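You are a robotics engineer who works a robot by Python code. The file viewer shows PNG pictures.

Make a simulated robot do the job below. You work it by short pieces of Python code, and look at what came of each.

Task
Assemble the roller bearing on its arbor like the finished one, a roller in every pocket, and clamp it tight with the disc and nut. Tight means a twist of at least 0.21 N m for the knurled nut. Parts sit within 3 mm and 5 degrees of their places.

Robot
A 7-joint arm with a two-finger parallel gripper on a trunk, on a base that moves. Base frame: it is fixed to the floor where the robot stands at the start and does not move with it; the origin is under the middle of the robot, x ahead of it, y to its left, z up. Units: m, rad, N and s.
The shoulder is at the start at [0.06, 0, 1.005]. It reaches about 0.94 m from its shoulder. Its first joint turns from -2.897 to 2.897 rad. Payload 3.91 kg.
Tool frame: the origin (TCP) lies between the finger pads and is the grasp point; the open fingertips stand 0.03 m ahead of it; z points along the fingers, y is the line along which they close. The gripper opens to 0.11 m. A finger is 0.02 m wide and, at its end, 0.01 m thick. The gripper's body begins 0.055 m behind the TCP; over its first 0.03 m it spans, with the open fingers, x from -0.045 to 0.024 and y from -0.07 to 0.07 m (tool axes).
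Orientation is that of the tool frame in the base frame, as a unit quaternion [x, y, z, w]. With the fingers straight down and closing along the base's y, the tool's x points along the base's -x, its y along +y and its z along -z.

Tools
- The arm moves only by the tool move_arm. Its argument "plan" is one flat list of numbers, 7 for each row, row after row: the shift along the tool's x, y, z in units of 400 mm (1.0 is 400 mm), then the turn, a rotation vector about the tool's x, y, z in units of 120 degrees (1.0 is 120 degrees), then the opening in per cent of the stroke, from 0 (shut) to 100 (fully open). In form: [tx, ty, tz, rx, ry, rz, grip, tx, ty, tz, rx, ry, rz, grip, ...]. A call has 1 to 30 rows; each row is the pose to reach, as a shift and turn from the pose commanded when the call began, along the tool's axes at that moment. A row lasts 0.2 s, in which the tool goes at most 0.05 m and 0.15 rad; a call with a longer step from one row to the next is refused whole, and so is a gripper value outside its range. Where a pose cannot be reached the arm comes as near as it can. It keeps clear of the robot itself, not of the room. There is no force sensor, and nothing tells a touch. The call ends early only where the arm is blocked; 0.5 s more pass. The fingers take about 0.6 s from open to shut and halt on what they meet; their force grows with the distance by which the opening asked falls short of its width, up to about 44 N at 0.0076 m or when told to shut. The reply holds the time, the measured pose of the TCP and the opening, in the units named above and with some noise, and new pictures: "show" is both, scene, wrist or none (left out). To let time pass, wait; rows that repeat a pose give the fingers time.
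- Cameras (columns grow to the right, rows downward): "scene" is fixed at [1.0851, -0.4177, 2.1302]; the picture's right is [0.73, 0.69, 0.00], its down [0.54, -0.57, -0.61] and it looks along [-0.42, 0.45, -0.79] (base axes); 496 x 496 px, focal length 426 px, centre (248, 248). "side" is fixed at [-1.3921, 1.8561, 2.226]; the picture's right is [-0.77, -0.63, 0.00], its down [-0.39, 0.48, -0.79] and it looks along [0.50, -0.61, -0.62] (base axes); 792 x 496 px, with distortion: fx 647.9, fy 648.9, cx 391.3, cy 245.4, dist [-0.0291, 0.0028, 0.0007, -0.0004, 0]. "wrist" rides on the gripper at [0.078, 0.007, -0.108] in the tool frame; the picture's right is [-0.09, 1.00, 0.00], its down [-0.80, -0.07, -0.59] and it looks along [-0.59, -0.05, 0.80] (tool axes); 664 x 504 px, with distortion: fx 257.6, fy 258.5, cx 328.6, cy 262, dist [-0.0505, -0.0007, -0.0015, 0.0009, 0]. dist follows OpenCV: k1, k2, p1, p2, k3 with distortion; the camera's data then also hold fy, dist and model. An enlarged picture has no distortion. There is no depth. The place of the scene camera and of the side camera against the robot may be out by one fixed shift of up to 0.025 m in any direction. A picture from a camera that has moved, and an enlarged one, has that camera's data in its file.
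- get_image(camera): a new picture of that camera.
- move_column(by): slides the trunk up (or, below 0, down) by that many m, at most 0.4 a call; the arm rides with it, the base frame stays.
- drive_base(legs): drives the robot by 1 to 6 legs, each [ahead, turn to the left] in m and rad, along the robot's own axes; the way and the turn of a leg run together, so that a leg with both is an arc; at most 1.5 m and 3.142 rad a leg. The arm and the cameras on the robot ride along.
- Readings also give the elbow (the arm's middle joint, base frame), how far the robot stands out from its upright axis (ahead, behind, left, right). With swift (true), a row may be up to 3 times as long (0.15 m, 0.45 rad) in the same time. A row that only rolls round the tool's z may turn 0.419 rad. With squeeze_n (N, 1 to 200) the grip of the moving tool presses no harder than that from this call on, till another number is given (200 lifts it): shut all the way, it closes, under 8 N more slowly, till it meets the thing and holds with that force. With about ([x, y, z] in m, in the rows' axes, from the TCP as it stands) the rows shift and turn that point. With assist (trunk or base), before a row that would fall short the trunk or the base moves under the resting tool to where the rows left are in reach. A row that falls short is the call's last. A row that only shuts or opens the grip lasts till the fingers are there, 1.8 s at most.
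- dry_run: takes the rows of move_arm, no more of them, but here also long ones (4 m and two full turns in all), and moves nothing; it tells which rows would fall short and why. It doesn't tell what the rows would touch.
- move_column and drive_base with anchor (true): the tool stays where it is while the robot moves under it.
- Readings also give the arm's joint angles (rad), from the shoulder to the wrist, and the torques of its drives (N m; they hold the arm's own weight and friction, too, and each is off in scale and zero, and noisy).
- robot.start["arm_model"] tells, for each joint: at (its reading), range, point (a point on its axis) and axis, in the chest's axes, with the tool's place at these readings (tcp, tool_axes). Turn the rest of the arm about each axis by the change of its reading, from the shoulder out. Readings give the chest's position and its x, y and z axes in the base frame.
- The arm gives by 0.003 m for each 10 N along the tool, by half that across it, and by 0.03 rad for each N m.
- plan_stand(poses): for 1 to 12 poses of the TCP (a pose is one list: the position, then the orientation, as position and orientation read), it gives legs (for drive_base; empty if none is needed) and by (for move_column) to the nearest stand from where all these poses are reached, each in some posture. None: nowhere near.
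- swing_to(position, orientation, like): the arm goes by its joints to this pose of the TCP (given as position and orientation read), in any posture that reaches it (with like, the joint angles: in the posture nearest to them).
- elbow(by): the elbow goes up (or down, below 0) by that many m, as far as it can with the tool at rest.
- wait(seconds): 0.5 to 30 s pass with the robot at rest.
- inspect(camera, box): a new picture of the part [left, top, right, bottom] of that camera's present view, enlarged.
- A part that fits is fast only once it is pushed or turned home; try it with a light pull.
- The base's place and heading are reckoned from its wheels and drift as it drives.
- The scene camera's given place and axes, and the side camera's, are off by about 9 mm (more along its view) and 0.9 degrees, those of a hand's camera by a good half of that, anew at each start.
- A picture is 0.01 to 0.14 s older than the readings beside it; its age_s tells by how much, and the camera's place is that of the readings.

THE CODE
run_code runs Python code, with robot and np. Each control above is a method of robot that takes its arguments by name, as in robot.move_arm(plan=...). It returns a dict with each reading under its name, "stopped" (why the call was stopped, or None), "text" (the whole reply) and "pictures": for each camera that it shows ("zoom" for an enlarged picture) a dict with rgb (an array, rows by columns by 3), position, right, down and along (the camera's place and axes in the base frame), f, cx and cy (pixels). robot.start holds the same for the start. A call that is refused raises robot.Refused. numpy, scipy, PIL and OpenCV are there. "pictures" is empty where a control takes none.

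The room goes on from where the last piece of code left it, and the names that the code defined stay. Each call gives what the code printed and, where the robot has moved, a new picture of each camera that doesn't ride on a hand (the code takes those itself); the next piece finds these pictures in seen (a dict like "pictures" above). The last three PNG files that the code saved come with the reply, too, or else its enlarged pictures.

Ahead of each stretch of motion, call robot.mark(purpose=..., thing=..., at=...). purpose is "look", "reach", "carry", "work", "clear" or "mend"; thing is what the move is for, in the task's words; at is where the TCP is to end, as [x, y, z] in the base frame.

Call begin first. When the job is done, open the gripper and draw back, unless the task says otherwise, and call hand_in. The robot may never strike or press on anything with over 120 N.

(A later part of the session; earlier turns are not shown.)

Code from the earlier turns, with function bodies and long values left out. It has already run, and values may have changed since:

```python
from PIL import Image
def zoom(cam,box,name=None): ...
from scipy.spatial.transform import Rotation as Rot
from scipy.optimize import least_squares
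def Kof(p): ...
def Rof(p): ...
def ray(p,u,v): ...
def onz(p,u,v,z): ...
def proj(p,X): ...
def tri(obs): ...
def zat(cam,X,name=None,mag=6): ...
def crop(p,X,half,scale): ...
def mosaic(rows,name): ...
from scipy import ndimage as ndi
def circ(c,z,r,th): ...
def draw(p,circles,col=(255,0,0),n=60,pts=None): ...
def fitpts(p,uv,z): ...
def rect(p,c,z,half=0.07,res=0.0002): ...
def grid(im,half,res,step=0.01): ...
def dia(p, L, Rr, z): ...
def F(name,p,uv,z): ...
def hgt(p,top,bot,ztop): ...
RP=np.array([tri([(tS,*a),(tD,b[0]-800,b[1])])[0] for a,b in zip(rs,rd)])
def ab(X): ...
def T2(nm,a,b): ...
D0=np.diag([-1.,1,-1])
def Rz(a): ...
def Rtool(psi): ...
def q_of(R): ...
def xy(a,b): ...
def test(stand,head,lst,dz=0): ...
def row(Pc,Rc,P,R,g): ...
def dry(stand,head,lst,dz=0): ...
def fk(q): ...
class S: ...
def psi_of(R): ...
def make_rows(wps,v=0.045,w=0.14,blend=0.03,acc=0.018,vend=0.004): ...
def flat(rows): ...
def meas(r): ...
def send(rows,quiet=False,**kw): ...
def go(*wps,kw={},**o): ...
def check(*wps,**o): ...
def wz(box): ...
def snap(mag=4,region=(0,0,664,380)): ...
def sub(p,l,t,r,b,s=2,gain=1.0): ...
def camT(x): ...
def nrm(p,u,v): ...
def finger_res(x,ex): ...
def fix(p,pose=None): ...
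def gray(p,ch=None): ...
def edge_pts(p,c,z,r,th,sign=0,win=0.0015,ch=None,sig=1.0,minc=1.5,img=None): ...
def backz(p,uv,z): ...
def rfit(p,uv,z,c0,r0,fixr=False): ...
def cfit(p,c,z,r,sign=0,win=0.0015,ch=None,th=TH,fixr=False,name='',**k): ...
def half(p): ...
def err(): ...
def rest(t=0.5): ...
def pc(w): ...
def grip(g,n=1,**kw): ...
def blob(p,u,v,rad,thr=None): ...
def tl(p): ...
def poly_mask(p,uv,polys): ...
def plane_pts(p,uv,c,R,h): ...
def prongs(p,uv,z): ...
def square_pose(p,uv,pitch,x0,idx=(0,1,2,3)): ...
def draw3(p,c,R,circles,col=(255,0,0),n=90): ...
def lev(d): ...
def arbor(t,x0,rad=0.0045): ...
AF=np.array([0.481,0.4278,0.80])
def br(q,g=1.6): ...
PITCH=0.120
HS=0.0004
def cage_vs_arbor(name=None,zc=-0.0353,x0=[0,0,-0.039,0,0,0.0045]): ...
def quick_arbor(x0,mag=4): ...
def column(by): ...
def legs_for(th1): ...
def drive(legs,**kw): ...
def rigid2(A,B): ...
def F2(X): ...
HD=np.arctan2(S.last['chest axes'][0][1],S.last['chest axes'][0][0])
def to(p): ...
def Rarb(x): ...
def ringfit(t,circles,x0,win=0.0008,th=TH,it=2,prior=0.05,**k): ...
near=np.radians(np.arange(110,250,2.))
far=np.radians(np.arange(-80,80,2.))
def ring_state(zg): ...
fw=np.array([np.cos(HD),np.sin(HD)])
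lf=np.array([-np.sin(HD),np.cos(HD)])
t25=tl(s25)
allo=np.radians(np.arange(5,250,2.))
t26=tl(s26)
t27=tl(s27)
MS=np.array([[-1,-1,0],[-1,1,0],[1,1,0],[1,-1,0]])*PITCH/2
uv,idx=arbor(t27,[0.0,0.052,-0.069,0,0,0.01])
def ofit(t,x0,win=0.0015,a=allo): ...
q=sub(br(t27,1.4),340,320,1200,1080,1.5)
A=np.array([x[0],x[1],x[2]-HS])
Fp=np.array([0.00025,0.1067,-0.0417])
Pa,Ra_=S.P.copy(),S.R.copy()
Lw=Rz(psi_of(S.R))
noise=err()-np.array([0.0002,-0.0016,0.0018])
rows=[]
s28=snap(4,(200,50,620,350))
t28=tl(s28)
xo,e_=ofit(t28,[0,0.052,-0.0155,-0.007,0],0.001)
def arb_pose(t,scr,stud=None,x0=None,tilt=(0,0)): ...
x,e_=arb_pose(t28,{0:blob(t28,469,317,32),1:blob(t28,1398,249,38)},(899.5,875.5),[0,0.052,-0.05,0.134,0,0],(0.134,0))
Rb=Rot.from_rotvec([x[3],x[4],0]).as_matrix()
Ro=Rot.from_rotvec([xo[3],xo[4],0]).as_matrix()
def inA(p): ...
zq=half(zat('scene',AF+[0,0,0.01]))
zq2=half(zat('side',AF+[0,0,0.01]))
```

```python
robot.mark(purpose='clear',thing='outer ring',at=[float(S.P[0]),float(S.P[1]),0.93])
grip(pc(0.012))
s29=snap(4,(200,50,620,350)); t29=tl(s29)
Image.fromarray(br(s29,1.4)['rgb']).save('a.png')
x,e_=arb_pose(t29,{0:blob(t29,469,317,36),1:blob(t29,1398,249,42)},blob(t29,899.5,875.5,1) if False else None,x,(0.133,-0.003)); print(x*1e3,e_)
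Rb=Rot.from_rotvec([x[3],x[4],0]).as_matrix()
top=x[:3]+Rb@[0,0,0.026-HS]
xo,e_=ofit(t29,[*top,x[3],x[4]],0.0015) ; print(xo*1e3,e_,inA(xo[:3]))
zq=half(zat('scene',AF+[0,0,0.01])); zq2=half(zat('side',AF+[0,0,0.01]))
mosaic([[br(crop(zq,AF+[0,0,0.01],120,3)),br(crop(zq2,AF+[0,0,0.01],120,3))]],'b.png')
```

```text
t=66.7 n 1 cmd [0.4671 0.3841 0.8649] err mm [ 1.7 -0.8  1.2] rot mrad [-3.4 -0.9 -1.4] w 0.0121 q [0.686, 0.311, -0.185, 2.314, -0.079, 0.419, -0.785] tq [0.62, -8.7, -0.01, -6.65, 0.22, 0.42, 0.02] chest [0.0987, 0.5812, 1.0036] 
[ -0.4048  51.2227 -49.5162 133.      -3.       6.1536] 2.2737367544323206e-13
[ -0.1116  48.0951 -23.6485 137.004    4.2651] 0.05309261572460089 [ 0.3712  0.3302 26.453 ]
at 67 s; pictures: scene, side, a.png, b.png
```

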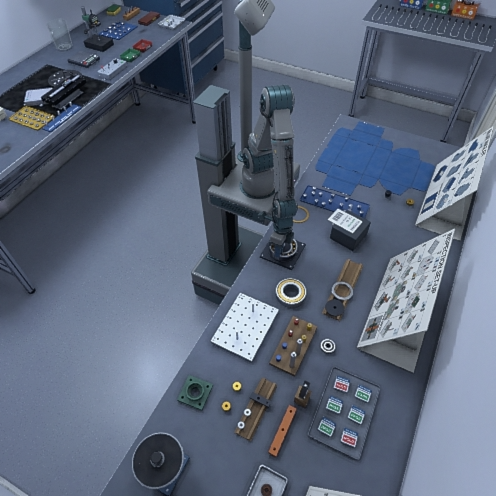

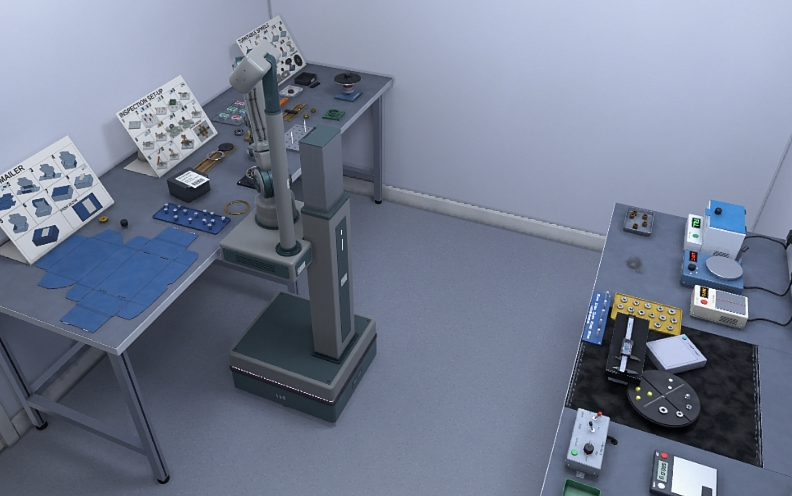

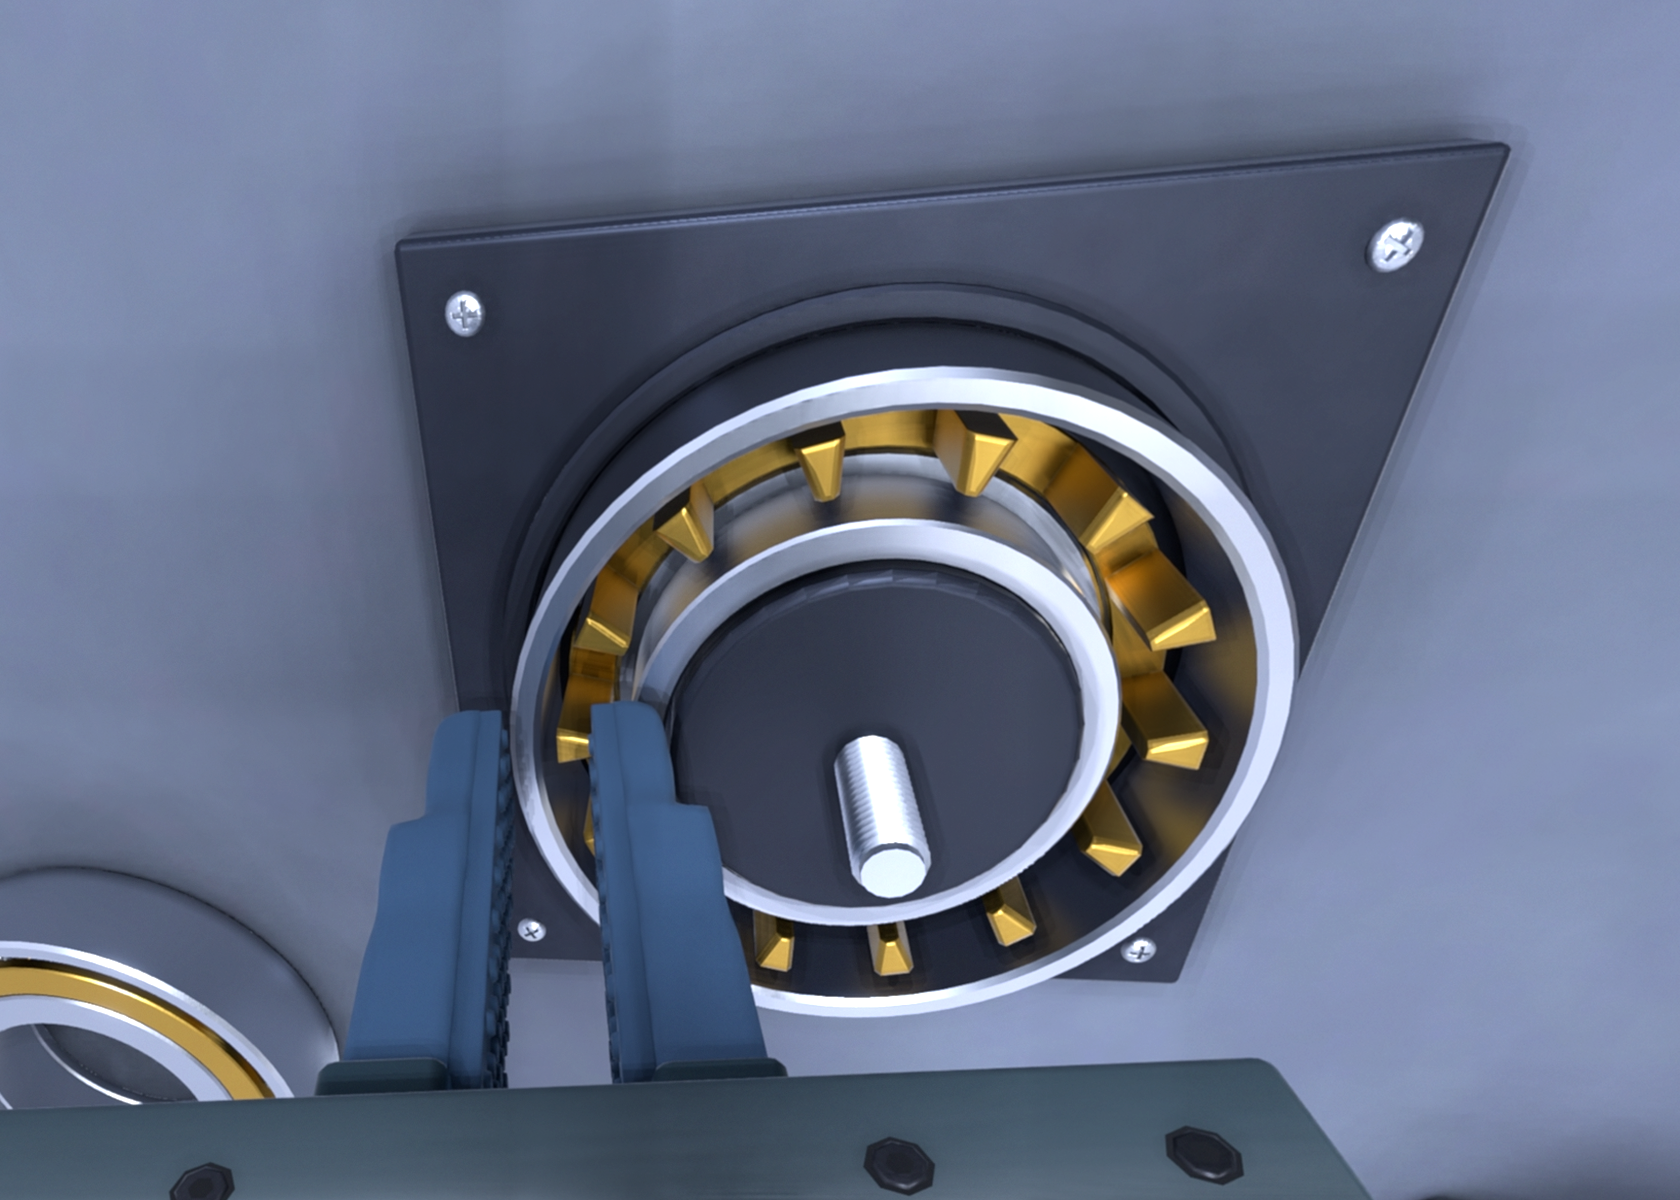

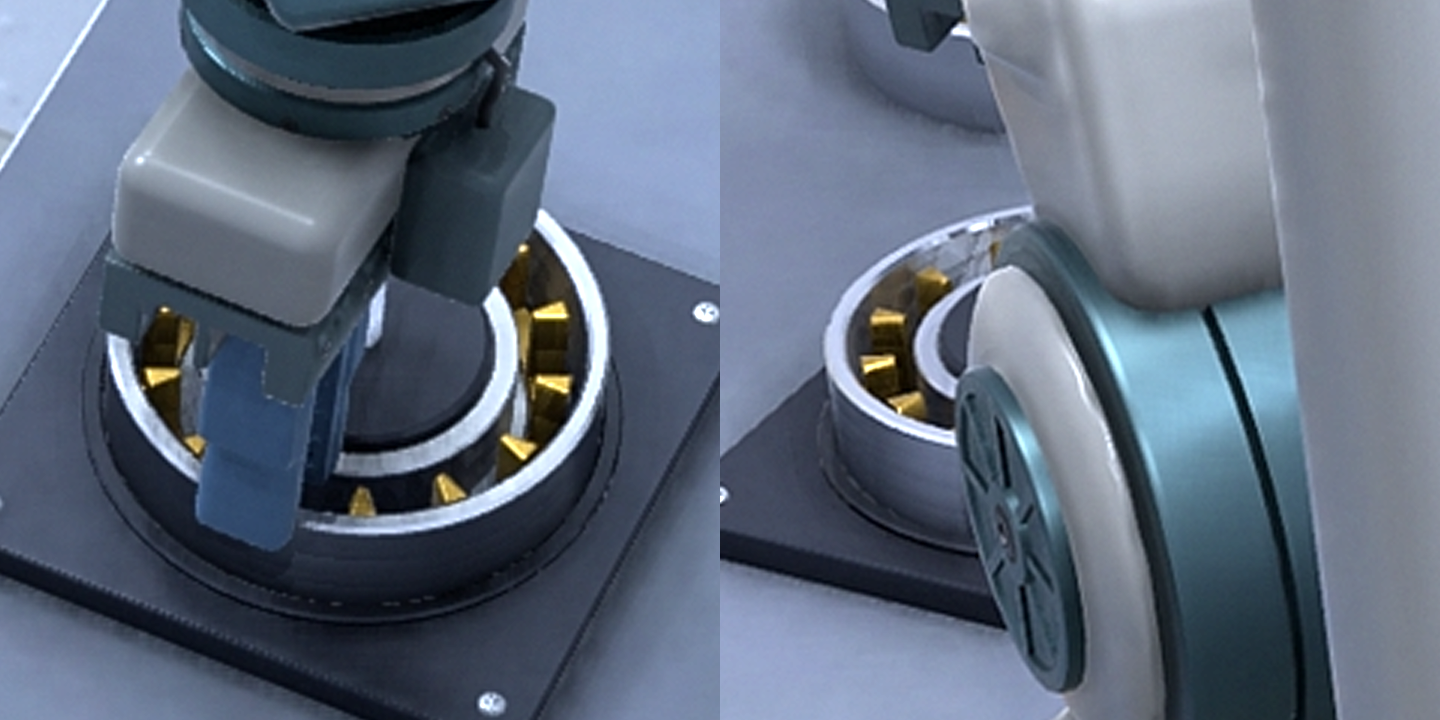

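```python
x,e_=arb_pose(t29,{0:blob(t29,465,313,32),1:blob(t29,1395,245,38),2:blob(t29,1138,950,22),3:blob(t29,531,930,19)},(891.5,872.5),x,(0.133,-0.003)); print(x*1e3,e_)
def inframe(t,x):
    """picture re-posed in the arbor's frame (origin on the plate's top)"""
    R=Rarb(x); v=dict(t); v['position']=R.T@(t['position']-x[:3])+[0,0,HS]; v['right'],v['down'],v['along']=Rof(t)@R; return v
v29=inframe(t29,x)
ims=[grid(rect(br(v29,1.3),[0,0],h,0.06,0.00012),0.06,0.00012,0.005) for h in (0.026,0.023)]
mosaic([ims],'a.png')
```

```text
[ -0.3765  51.3722 -50.1508 138.0251   3.9042   8.8401] 0.8143346456239726
at 67 s; pictures: a.png
```

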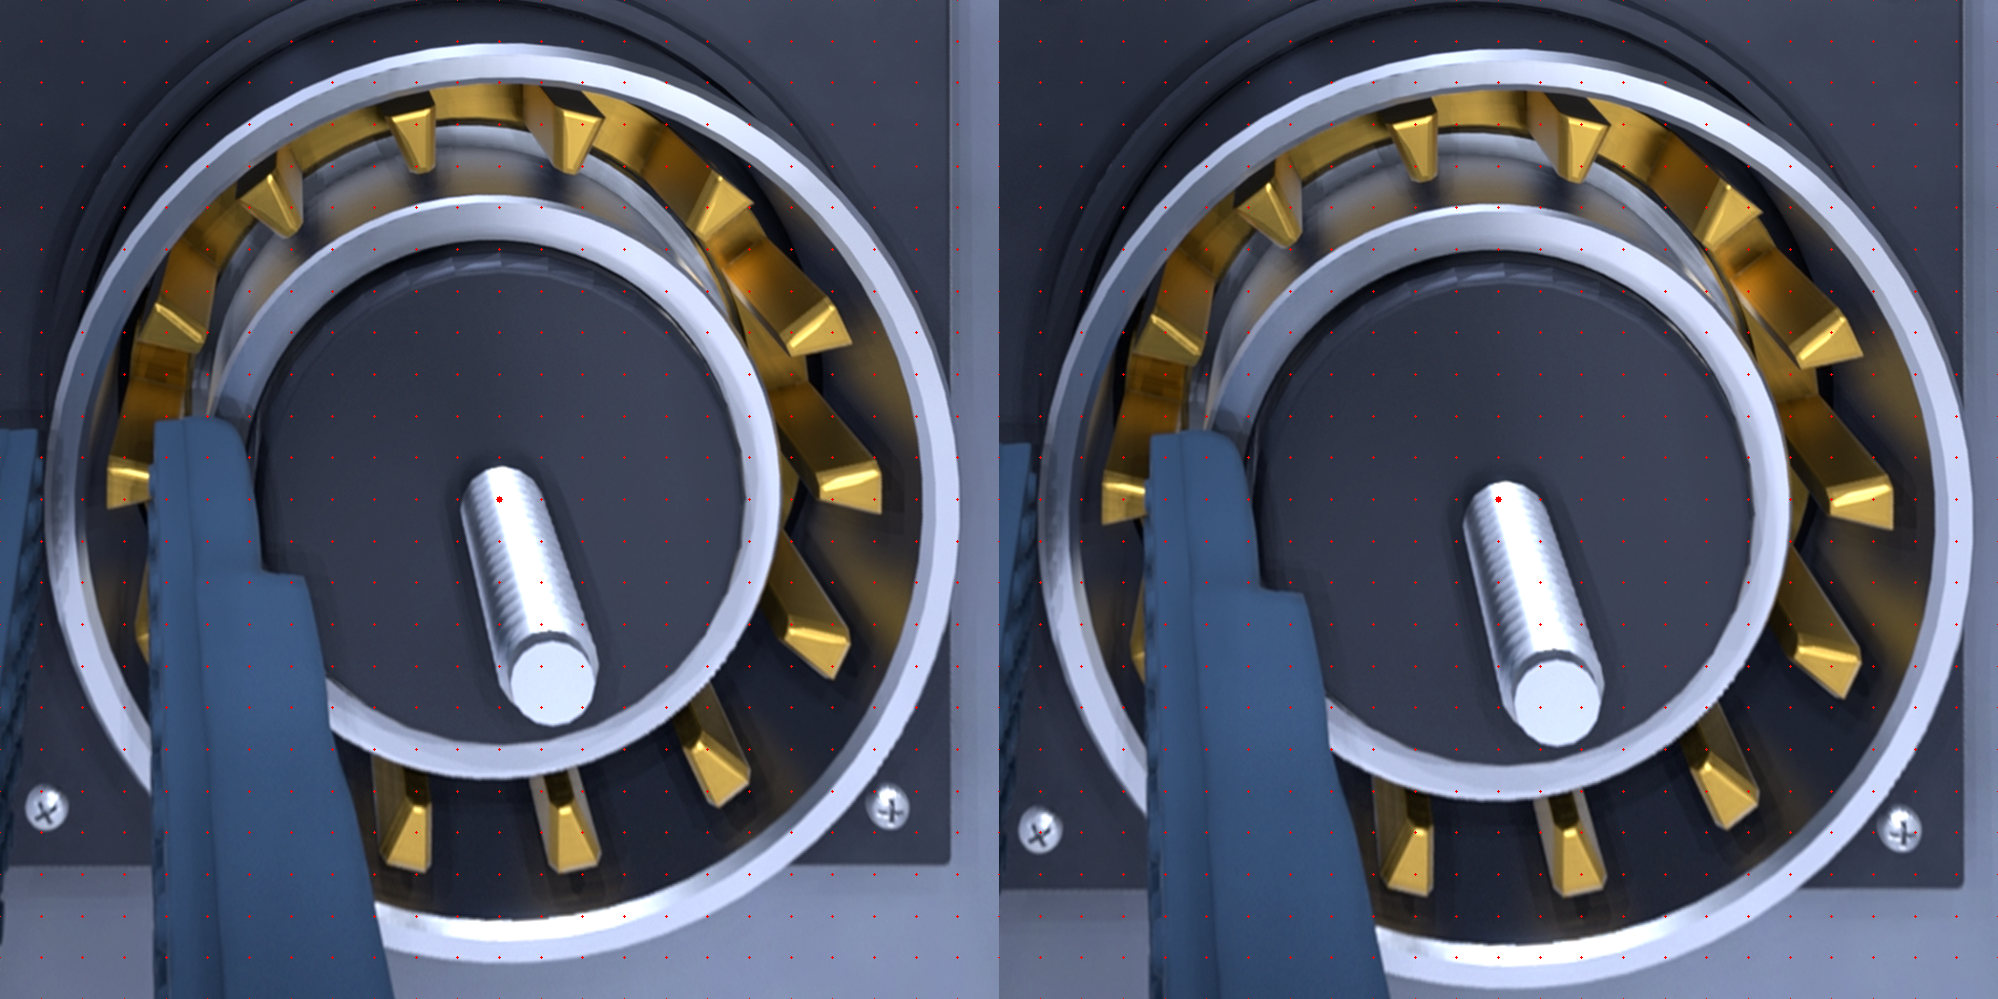

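```python
ARB=(meas(S.last)[0]+meas(S.last)[1]@D0@x[:3])[:2]; print(ARB)
R2=np.array([F2(p) for p in RP]); print(R2)
hv=R2[0]+0.04*fw+0.025*lf+0.125*fw
robot.mark(purpose='reach',thing='rollers',at=[float(R2[0][0]),float(R2[0][1]),0.845])
wp=[dict(p=S.P+np.r_[0.003*lf,0.07],b=0.03,v=0.03),dict(p=to([*hv,0.94]),psi=HD,g=pc(0.024))]
check(*wp); go(*wp)
c_before=np.array(S.last['chest position'])
r=drive([[-0.125,0.0]])
s30=snap(3,(150,0,520,350)); a30=fix(s30)
Image.fromarray(br(s30,1.3)['rgb']).save('a.png')
```

```text
[0.4557 0.4253]
[[0.3293 0.7127]
 [0.3319 0.7751]
 [0.3458 0.7503]
 [0.3728 0.7693]
 [0.3863 0.7224]
 [0.4187 0.7307]
 [0.4304 0.7633]
 [0.4168 0.7998]
 [0.4783 0.778 ]
 [0.4727 0.8246]
 [0.5101 0.8012]
 [0.5245 0.7727]
 [0.541  0.8212]
 [0.5665 0.8009]]
13 every row is in reach
t=69.9 n 13 cmd [0.4797 0.786  0.938 ] err mm [-0.2 -3.1  2.9] rot mrad [-1.7 -2.3 -6.3] w 0.0237 q [0.003, 0.178, 0.251, 2.201, -0.066, 0.766, 0.297] tq [0.97, -7.9, 0.21, -8.28, 0.27, 0.0, 0.02] chest [0.0986, 0.5814, 1.0035] 
time_s: 71.4
position: [0.3562, 0.7462, 0.9407]
orientation: [-0.144, 0.99, 0.0, 0.001]
width: 0.0237
joint angles: [0.005, 0.178, 0.251, 2.203, -0.066, 0.766, 0.295]
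joint torques: [0.65, -7.74, 0.42, -8.73, 0.13, 0.11, 0.07]
elbow: [0.1287, 0.6009, 1.37]
trunk travel left (down, up): [-0.449, 0.161]
robot x, y, heading: [-0.0246, 0.5419, 0.297]
stands out: [0.478, 0.259, 0.258, 0.258]
chest position: [-0.0238, 0.5439, 1.0034]
chest axes: [[0.9569, 0.2904, 0.0003], [-0.2904, 0.9569, -0.0001], [-0.0003, 0.0, 1.0]]
err [-1.235  -2.1399  2.8   ] [ 0.2934 -1.9775 -5.7341]
at 71 s; pictures: scene, side, a.png
```

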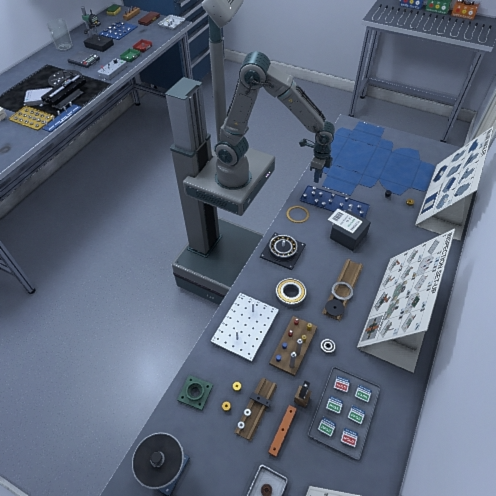

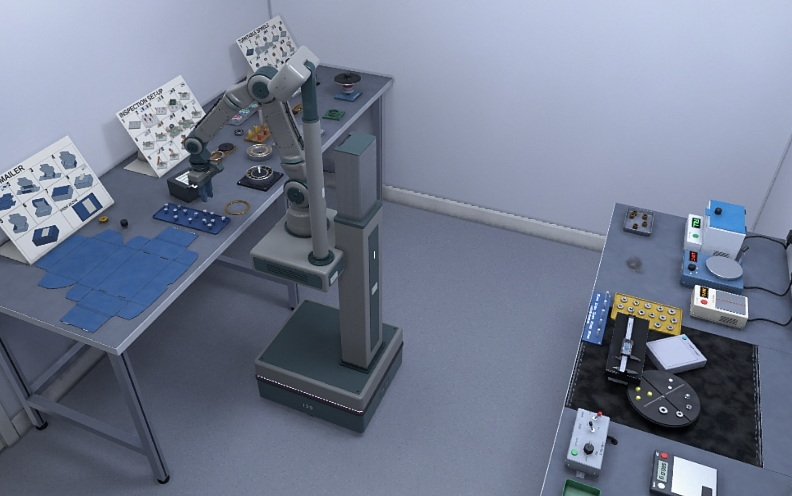

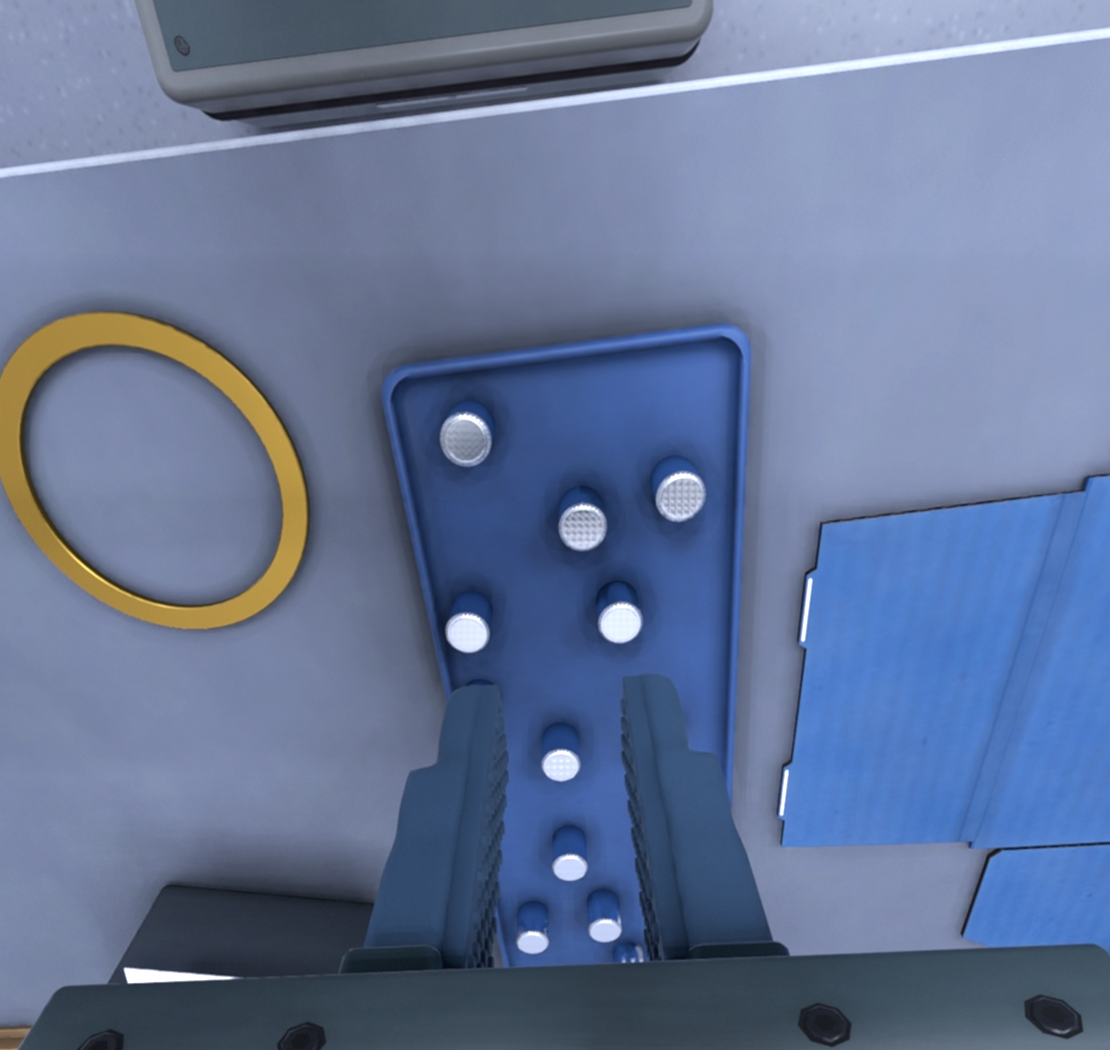

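```python
uvr={0:(466,438),1:(680,496),2:(582,526),3:(619,621),4:(467,632),6:(560,765),8:(570,866),10:(604,929),11:(532,939)}
ids=list(uvr)
for z in (0.820,0.8215,0.823):
    P=backz(a30,np.array([uvr[i] for i in ids],float),z)[:,:2]; Rf2,tf2,th=rigid2(RP[ids,:2],P); res=RP[ids,:2]@Rf2.T+tf2-P
    print(z,th,np.abs(res).max(),np.std(P-P.mean(0))/np.std(RP[ids,:2]-RP[ids,:2].mean(0)))
P=backz(a30,np.array([uvr[i] for i in ids],float),0.8225)[:,:2]; Rf2,tf2,th=rigid2(RP[ids,:2],P)
RB=RP[:,:2]@Rf2.T+tf2; print(RB-R2)
ARB_B=ARB+(RB-R2).mean(0); print(ARB_B)
zr=fix(dict(wz([260,100,371,184]),meas=s30['meas']))
c,r_,_=cfit(zr,P[0],0.8220,0.007,-1,0.0015,name='roller0')
Image.fromarray(draw(br(zr,1.3),[(c,0.822,r_),(c,0.802,r_)],n=24)).save('a.png')
BOX=np.array([[0.5397,0.7227],[0.6439,0.7346],[0.6621,0.6125],[0.5523,0.6024]])+(RB-R2).mean(0)
def clearance(i,psi,others,op=0.024):
    L=(RB[others]-RB[i])@Rz(psi)[:2,:2]   # x along view, y closing
    dx=np.maximum(np.abs(L[:,0])-0.010,0); ay=np.abs(L[:,1]); dy=np.maximum(np.maximum(ay-(op/2+0.010),0),0)
    return (np.hypot(dx,dy)-0.007).min() if len(others) else 1
for i in range(14): print(i,[int(1000*clearance(i,HD+np.radians(a),[j for j in range(14) if j!=i])) for a in range(-90,91,15)])
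```

```text
0.82 0.0053416861923278195 0.0008385043986508522 1.0036824168888347
0.8215 0.005341686192327663 0.0012317041765353975 0.9971241424065996
0.823 0.005341686192327834 0.001962642402035919 0.9905658679243644
[[-0.0033 -0.    ]
 [-0.0031 -0.    ]
 [-0.0032 -0.0001]
 [-0.0031 -0.0002]
 [-0.0033 -0.0002]
 [-0.0032 -0.0004]
 [-0.0031 -0.0004]
 [-0.003  -0.0003]
 [-0.0031 -0.0006]
 [-0.0029 -0.0005]
 [-0.003  -0.0007]
 [-0.0031 -0.0007]
 [-0.0029 -0.0008]
 [-0.003  -0.0009]]
[0.4526 0.4249]
roller0 c [0.3271 0.7129] D 14.00 med 0.04 n 180
0 [14, 10, 10, 11, 11, 9, 12, 17, 21, 23, 23, 19, 14]
1 [10, 11, 10, 6, 2, -2, -1, 0, -1, -1, 3, 8, 10]
2 [2, 3, 3, 1, 2, -2, -1, 0, -1, -1, 3, 2, 2]
3 [2, 3, 3, 1, 5, 10, 14, 15, 11, 10, 7, 2, 2]
4 [4, 2, 3, 7, 12, 15, 16, 14, 11, 5, 2, 3, 4]
5 [4, 2, 3, 5, 5, 3, 5, 10, 11, 5, 2, 3, 4]
6 [10, 5, 3, 5, 5, 3, 5, 9, 7, 10, 15, 15, 10]
7 [21, 21, 17, 12, 8, 8, 9, 9, 7, 10, 15, 19, 21]
8 [8, 10, 9, 8, 10, 15, 17, 15, 16, 15, 13, 9, 8]
9 [17, 22, 20, 16, 15, 17, 15, 12, 14, 14, 13, 13, 17]
10 [6, 7, 6, 5, 3, 0, 2, 2, 0, 2, 7, 6, 6]
11 [14, 14, 12, 9, 3, 0, 2, 2, 0, 2, 7, 11, 14]
12 [6, 7, 6, 5, 9, 7, 2, 1, 3, 3, 1, 4, 6]
13 [9, 13, 15, 15, 12, 7, 2, 1, 3, 3, 1, 4, 9]
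at 71 s; pictures: a.png
```

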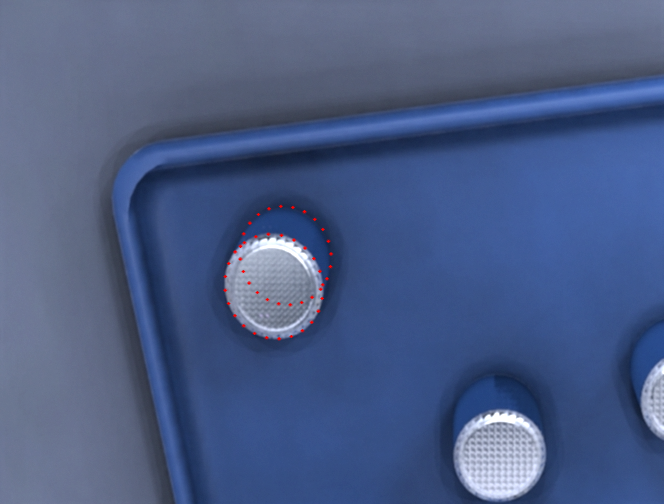

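```python
RB=RB+(c-RB[0])*np.array([1,1])*0.7
S.eb=np.array([-0.0006,-0.0015,0.0021]); ZR=0.8215
W0=dict(robot.start['pictures']['wrist']); _c,_Rc=camT(S.cal); W0['position']=D0@_c; W0['right'],W0['down'],W0['along']=_Rc@D0.T
def zt_(X,mag=6):
    """enlargement round a point given in the hand's level frame"""
    u,v=proj(W0,np.array(X,float))[0]; w,h=664/mag,504/mag; l=np.clip(u-w/2,0,664-w); t=np.clip(v-h/2,0,504-h)
    return fix(wz([l,t,l+w,t+h]),(np.zeros(3),D0))
robot.mark(purpose='reach',thing='roller',at=[float(RB[0][0]),float(RB[0][1]),0.845])
go(dict(p=to([*RB[0],0.875]),psi=HD,b=0.018),dict(p=to([*RB[0],ZR+0.023]),v=0.015))
zo=zt_([0,0,-0.028])
grip(0,squeeze_n=15)
zg=zt_([0,0,-0.028])
mosaic([[br(zo,1.3),br(zg,1.3)]],'a.png')
```

```text
t=72.9 n 6 cmd [0.3274 0.7144 0.8424] err mm [-0.2 -1.6  3.5] rot mrad [ 0.3 -2.  -6.3] w 0.0237 q [-0.005, 0.314, 0.194, 2.41, -0.147, 0.426, 0.328] tq [0.06, -8.26, 0.43, -6.34, -0.02, 0.25, 0.11] chest [-0.0236, 0.544, 1.0034] 
t=74.2 n 1 cmd [0.3274 0.7144 0.8424] err mm [-0.2 -1.2  3.4] rot mrad [-1.7 -2.3 -6.3] w 0.0129 q [-0.009, 0.316, 0.192, 2.409, -0.148, 0.426, 0.332] tq [0.09, -7.77, 0.31, -5.93, 0.01, 0.17, 0.12] chest [-0.0235, 0.544, 1.0034]
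at 74 s; pictures: scene, side, a.png
```

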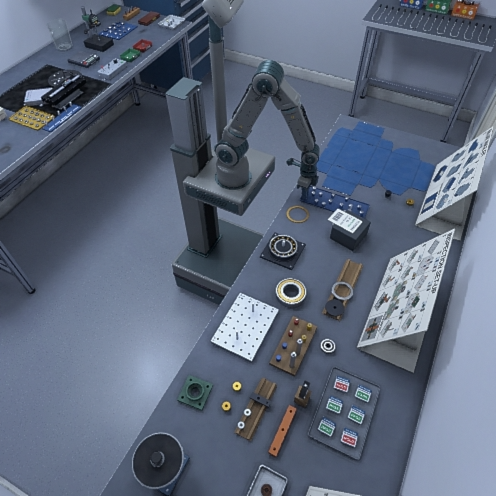

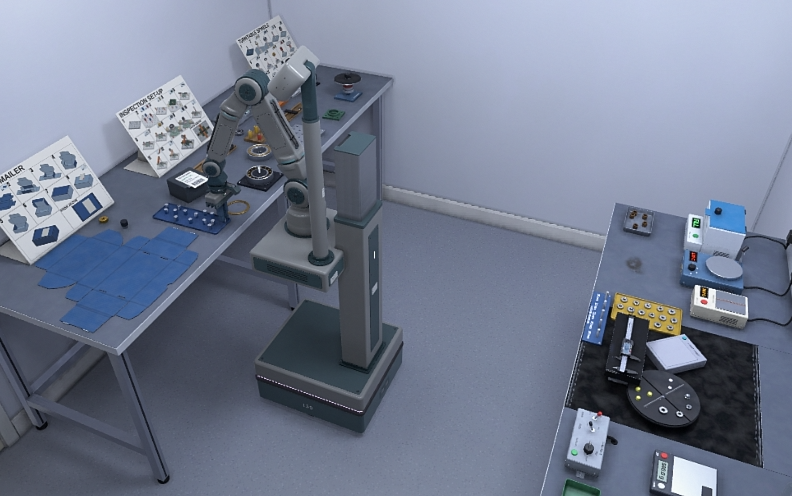

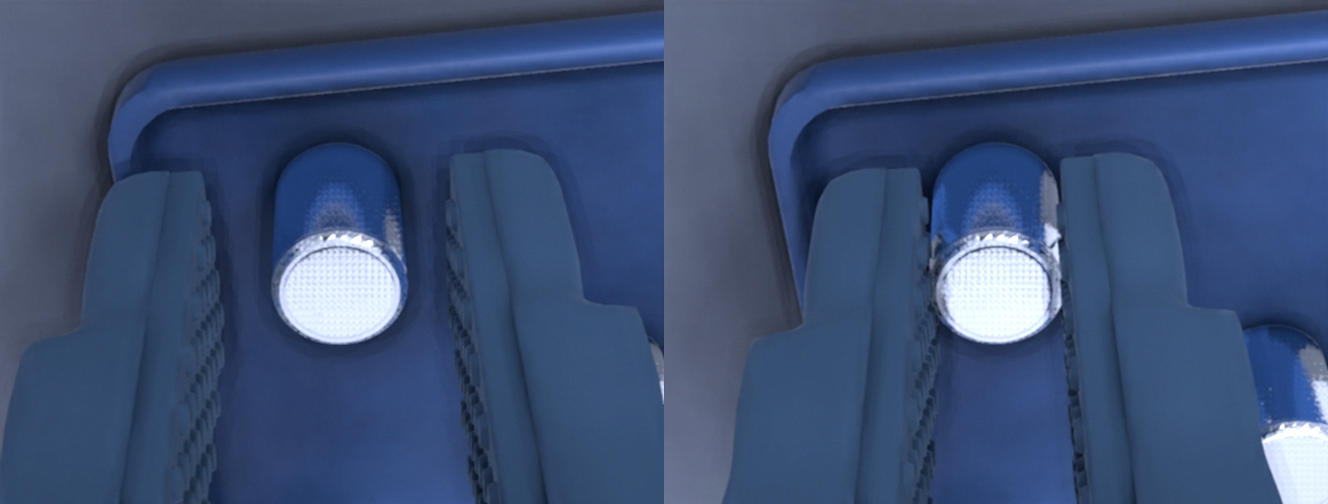

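```python
for z in (-0.0235,-0.0245,-0.0255):
    c,r_,_=cfit(zo,[0,0.0005],z-0.0008,0.007,-1,0.0008,name='sil z %.4f'%z,th=np.radians(np.arange(-110,110,3.)))
    c2,r2,_=cfit(zo,c,z,0.0057,-1,0.0006,name='   flat',th=np.radians(np.arange(90,270,3.)))
    for L in (0.018,0.019,0.020):
        cb,rb,_=cfit(zo,c,z-L+0.001,0.007,0,0.0012,name='   bottom L=%.3f'%L,th=np.radians(np.arange(120,240,3.)),fixr=True,minc=0.5)
q=sub(br(zo,1.2),240,110,440,370,4); c,r_,_=cfit(zo,[0,0.0005],-0.0253,0.007,-1,0.0008,th=np.radians(np.arange(-110,110,3.)))
Image.fromarray(draw(q,[(c,-0.0257,0.007),(c,-0.0245,0.0058),(c,-0.0245-0.019+0.0012,0.007)],n=36)).save('a.png')
```

```text
sil z -0.0235 c [0.0012 0.0008] D 13.82 med 0.12 n 74
   flat c [0.0013 0.0007] D 11.94 med 0.13 n 60
   bottom L=0.018 c [0.0008 0.0008] D 14.00 med 0.00 n 40
   bottom L=0.019 c [0.0013 0.0007] D 14.00 med 0.00 n 40
   bottom L=0.020 c [0.0018 0.0007] D 14.00 med 0.00 n 40
sil z -0.0245 c [0.0009 0.0008] D 13.70 med 0.20 n 68
   flat c [0.0007 0.0004] D 10.96 med 0.18 n 60
   bottom L=0.018 c [0.0013 0.0007] D 14.00 med 0.00 n 40
   bottom L=0.019 c [0.0018 0.0007] D 14.00 med 0.00 n 40
   bottom L=0.020 c [0.0009 0.0023] D 14.00 med 0.15 n 40
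sil z -0.0255 c [0.     0.0006] D 13.70 med 0.22 n 63
   flat c [0.0001 0.0006] D 9.82 med 0.05 n 60
   bottom L=0.018 c [ 0.0002 -0.0005] D 14.00 med 0.16 n 40
   bottom L=0.019 c [0.0001 0.0008] D 14.00 med 0.07 n 40
   bottom L=0.020 c [0.0006 0.0008] D 14.00 med 0.07 n 40
 c [0.0009 0.0008] D 13.70 med 0.20 n 68
at 74 s; pictures: a.png
```

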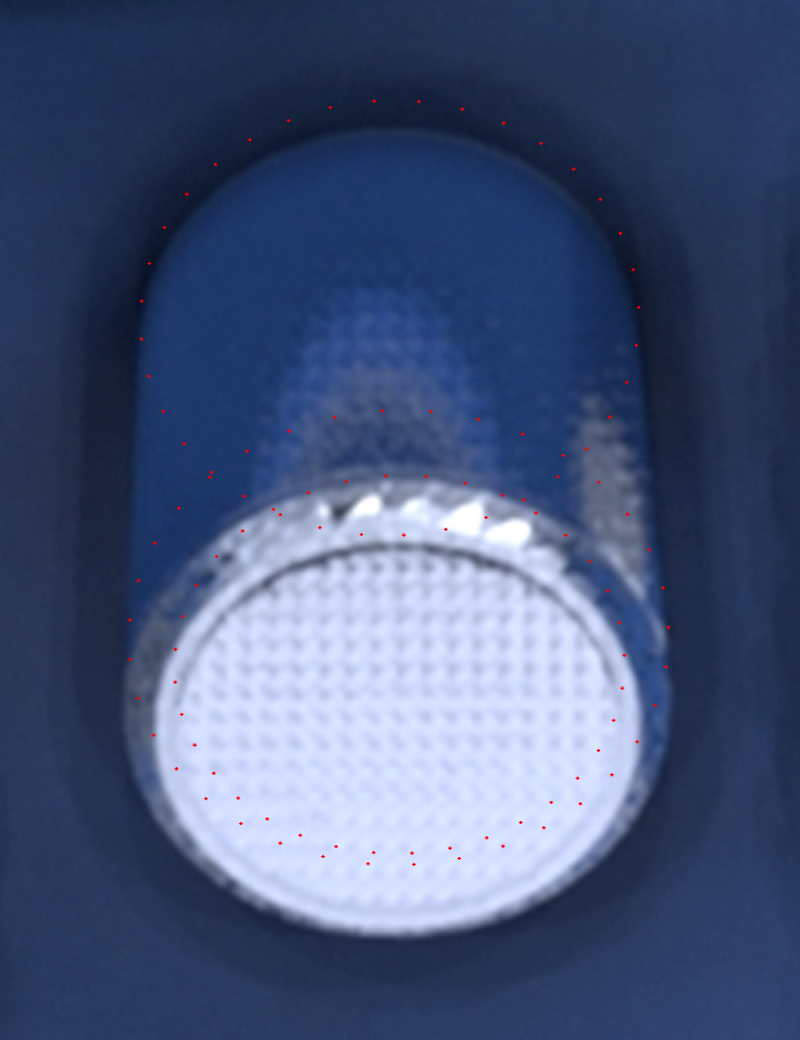

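```python
def roller_top(p,guess,z):
    """centre of a roller's top: template search, then edge fit of the far outline and the flat's rim"""
    G=ndi.gaussian_filter(p['rgb'][...,0].astype(np.float32),1.0); best=None; th=np.radians(np.r_[np.arange(-60,61,10.),np.arange(130,231,10.)])
    hs=np.where(np.cos(th)>0,-0.0006,-0.0012)
    def ring(c,dr):
        uv=proj(p,np.c_[c[0]+(np.where(np.cos(th)>0,0.0066,0.007)+dr)*np.cos(th),c[1]+(np.where(np.cos(th)>0,0.0066,0.007)+dr)*np.sin(th),z+hs]); return ndi.map_coordinates(G,[uv[:,1],uv[:,0]],order=1)
    for dx in np.arange(-0.005,0.0051,0.00025):
        for dy in np.arange(-0.002,0.0021,0.00025):
            c=np.array(guess[:2])+[dx,dy]; s=np.mean(ring(c,-0.0005)-ring(c,0.0005))
            if best is None or s>best[0]: best=(s,c)
    return best[1]
for z in (-0.0225,-0.0235,-0.0245):
    c=roller_top(zo,[0,0.0005],z)
    c1,r1,_=cfit(zo,c,z,0.0063,-1,0.0006,name='z %.4f bright disc'%z)
    c2,r2,_=cfit(zo,c1,z,0.0057,0,0.0004,name='   dark line',th=np.radians(np.arange(120,240,3.)),fixr=True)
    print('   sides',[backz(zo,np.array([[240+u/4,110+v/4]]),z-0.0012)[0,1] for u,v in ((124,700),(672,690))],'near rim',backz(zo,np.array([[240+400/4,110+466/4]]),z-0.0012)[0,0],'bottom',[backz(zo,np.array([[240+390/4,110+128/4]]),z-L+0.0012)[0,0] for L in (0.018,0.019,0.02)])
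c1,r1,_=cfit(zo,roller_top(zo,[0,0.0005],-0.0235),-0.0235,0.0063,-1,0.0006)
Image.fromarray(draw(q,[(c1,-0.0247,0.007),(c1,-0.0235,r1),(c1,-0.0235-0.019+0.0012,0.007)],n=36)).save('a.png')
```

```text
z -0.0225 bright disc c [0.0015 0.0007] D 12.51 med 0.05 n 178
   dark line c [0.0014 0.0007] D 11.40 med 0.03 n 40
   sides [np.float64(-0.006310469839168233), np.float64(0.007762064143286507)] near rim -0.005664403530693959 bottom [np.float64(-0.006847755381601053), np.float64(-0.006314983032319518), np.float64(-0.005782210683037969)]
z -0.0235 bright disc c [0.0022 0.0006] D 12.61 med 0.05 n 174
   dark line c [0.0021 0.0008] D 11.40 med 0.06 n 40
   sides [np.float64(-0.006386322057410039), np.float64(0.007792233990059698)] near rim -0.00506009913517784 bottom [np.float64(-0.006314983032319518), np.float64(-0.005782210683037969), np.float64(-0.0052494383337564204)]
z -0.0245 bright disc c [0.0029 0.0006] D 12.70 med 0.04 n 172
   dark line c [0.0027 0.0008] D 11.40 med 0.08 n 40
   sides [np.float64(-0.006462174275651845), np.float64(0.00782240383683289)] near rim -0.004455794739661706 bottom [np.float64(-0.005782210683037969), np.float64(-0.0052494383337564204), np.float64(-0.004716665984474858)]
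 c [0.0022 0.0006] D 12.61 med 0.05 n 174
at 74 s; pictures: a.png
```

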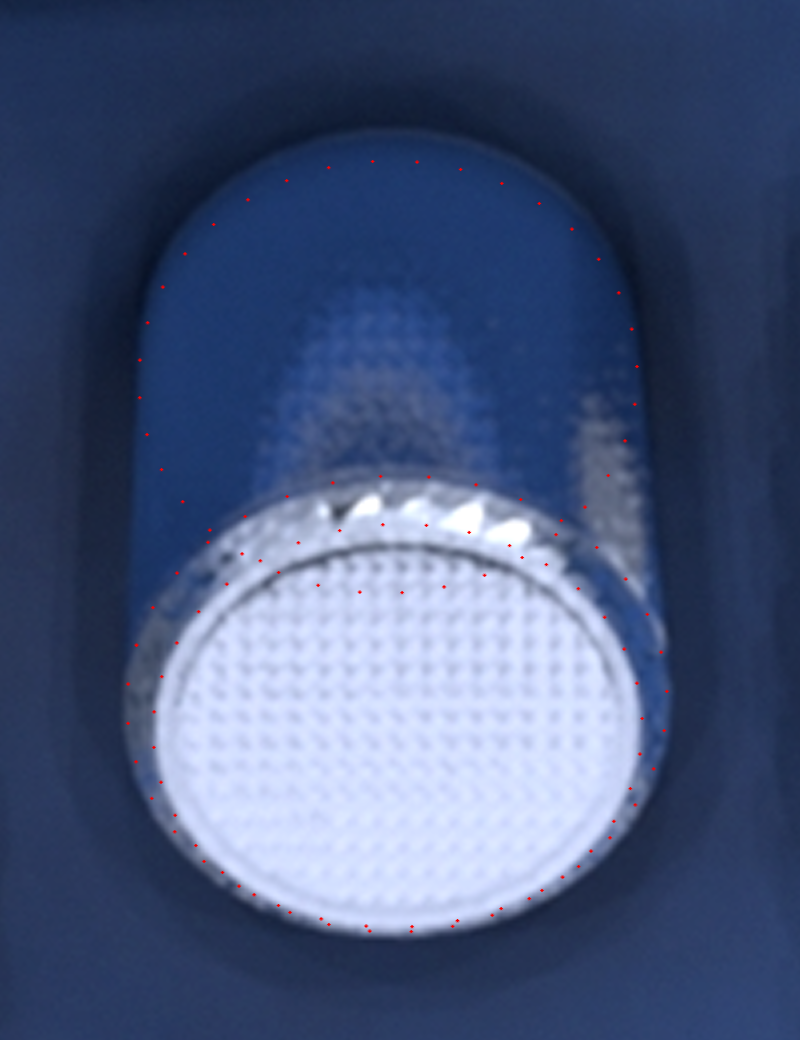

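```python
AY=HD+0.003; PH=0.0  # arbor yaw in the base frame, pocket phase in the arbor's frame
def pocket(k): 
    a=AY+PH+k*2*np.pi/14; return ARB_B+0.043*np.array([np.cos(a),np.sin(a)]),a
pk,a=pocket(0); psi=a
tp=pk-0.0017*np.array([np.cos(psi),np.sin(psi)])
robot.mark(purpose='carry',thing='roller',at=[float(tp[0]),float(tp[1]),0.868])
go(dict(p=S.P+[0,0,0.07],b=0.035,v=0.035),dict(p=to([*tp,0.92]),psi=psi,b=0.025),dict(p=to([*tp,0.8835]),v=0.02))
sh=snap(4,(170,20,500,300)); th_=tl(sh); zh=zt_([0,0,-0.03])
Image.fromarray(br(sh,1.3)['rgb']).save('a.png'); Image.fromarray(br(zh,1.3)['rgb']).save('b.png')
```

```text
t=77.0 n 12 cmd [0.4927 0.4385 0.8814] err mm [-1.3 -3.2  3.1] rot mrad [ 0.3 -2.  -9.3] w 0.0129 q [0.569, 0.483, 0.007, 1.913, -0.005, 0.744, -0.553] tq [0.02, -12.26, 0.03, -8.43, -0.01, 0.01, 0.15] chest [-0.0234, 0.5439, 1.0034]
at 77 s; pictures: scene, side, a.png, b.png
```

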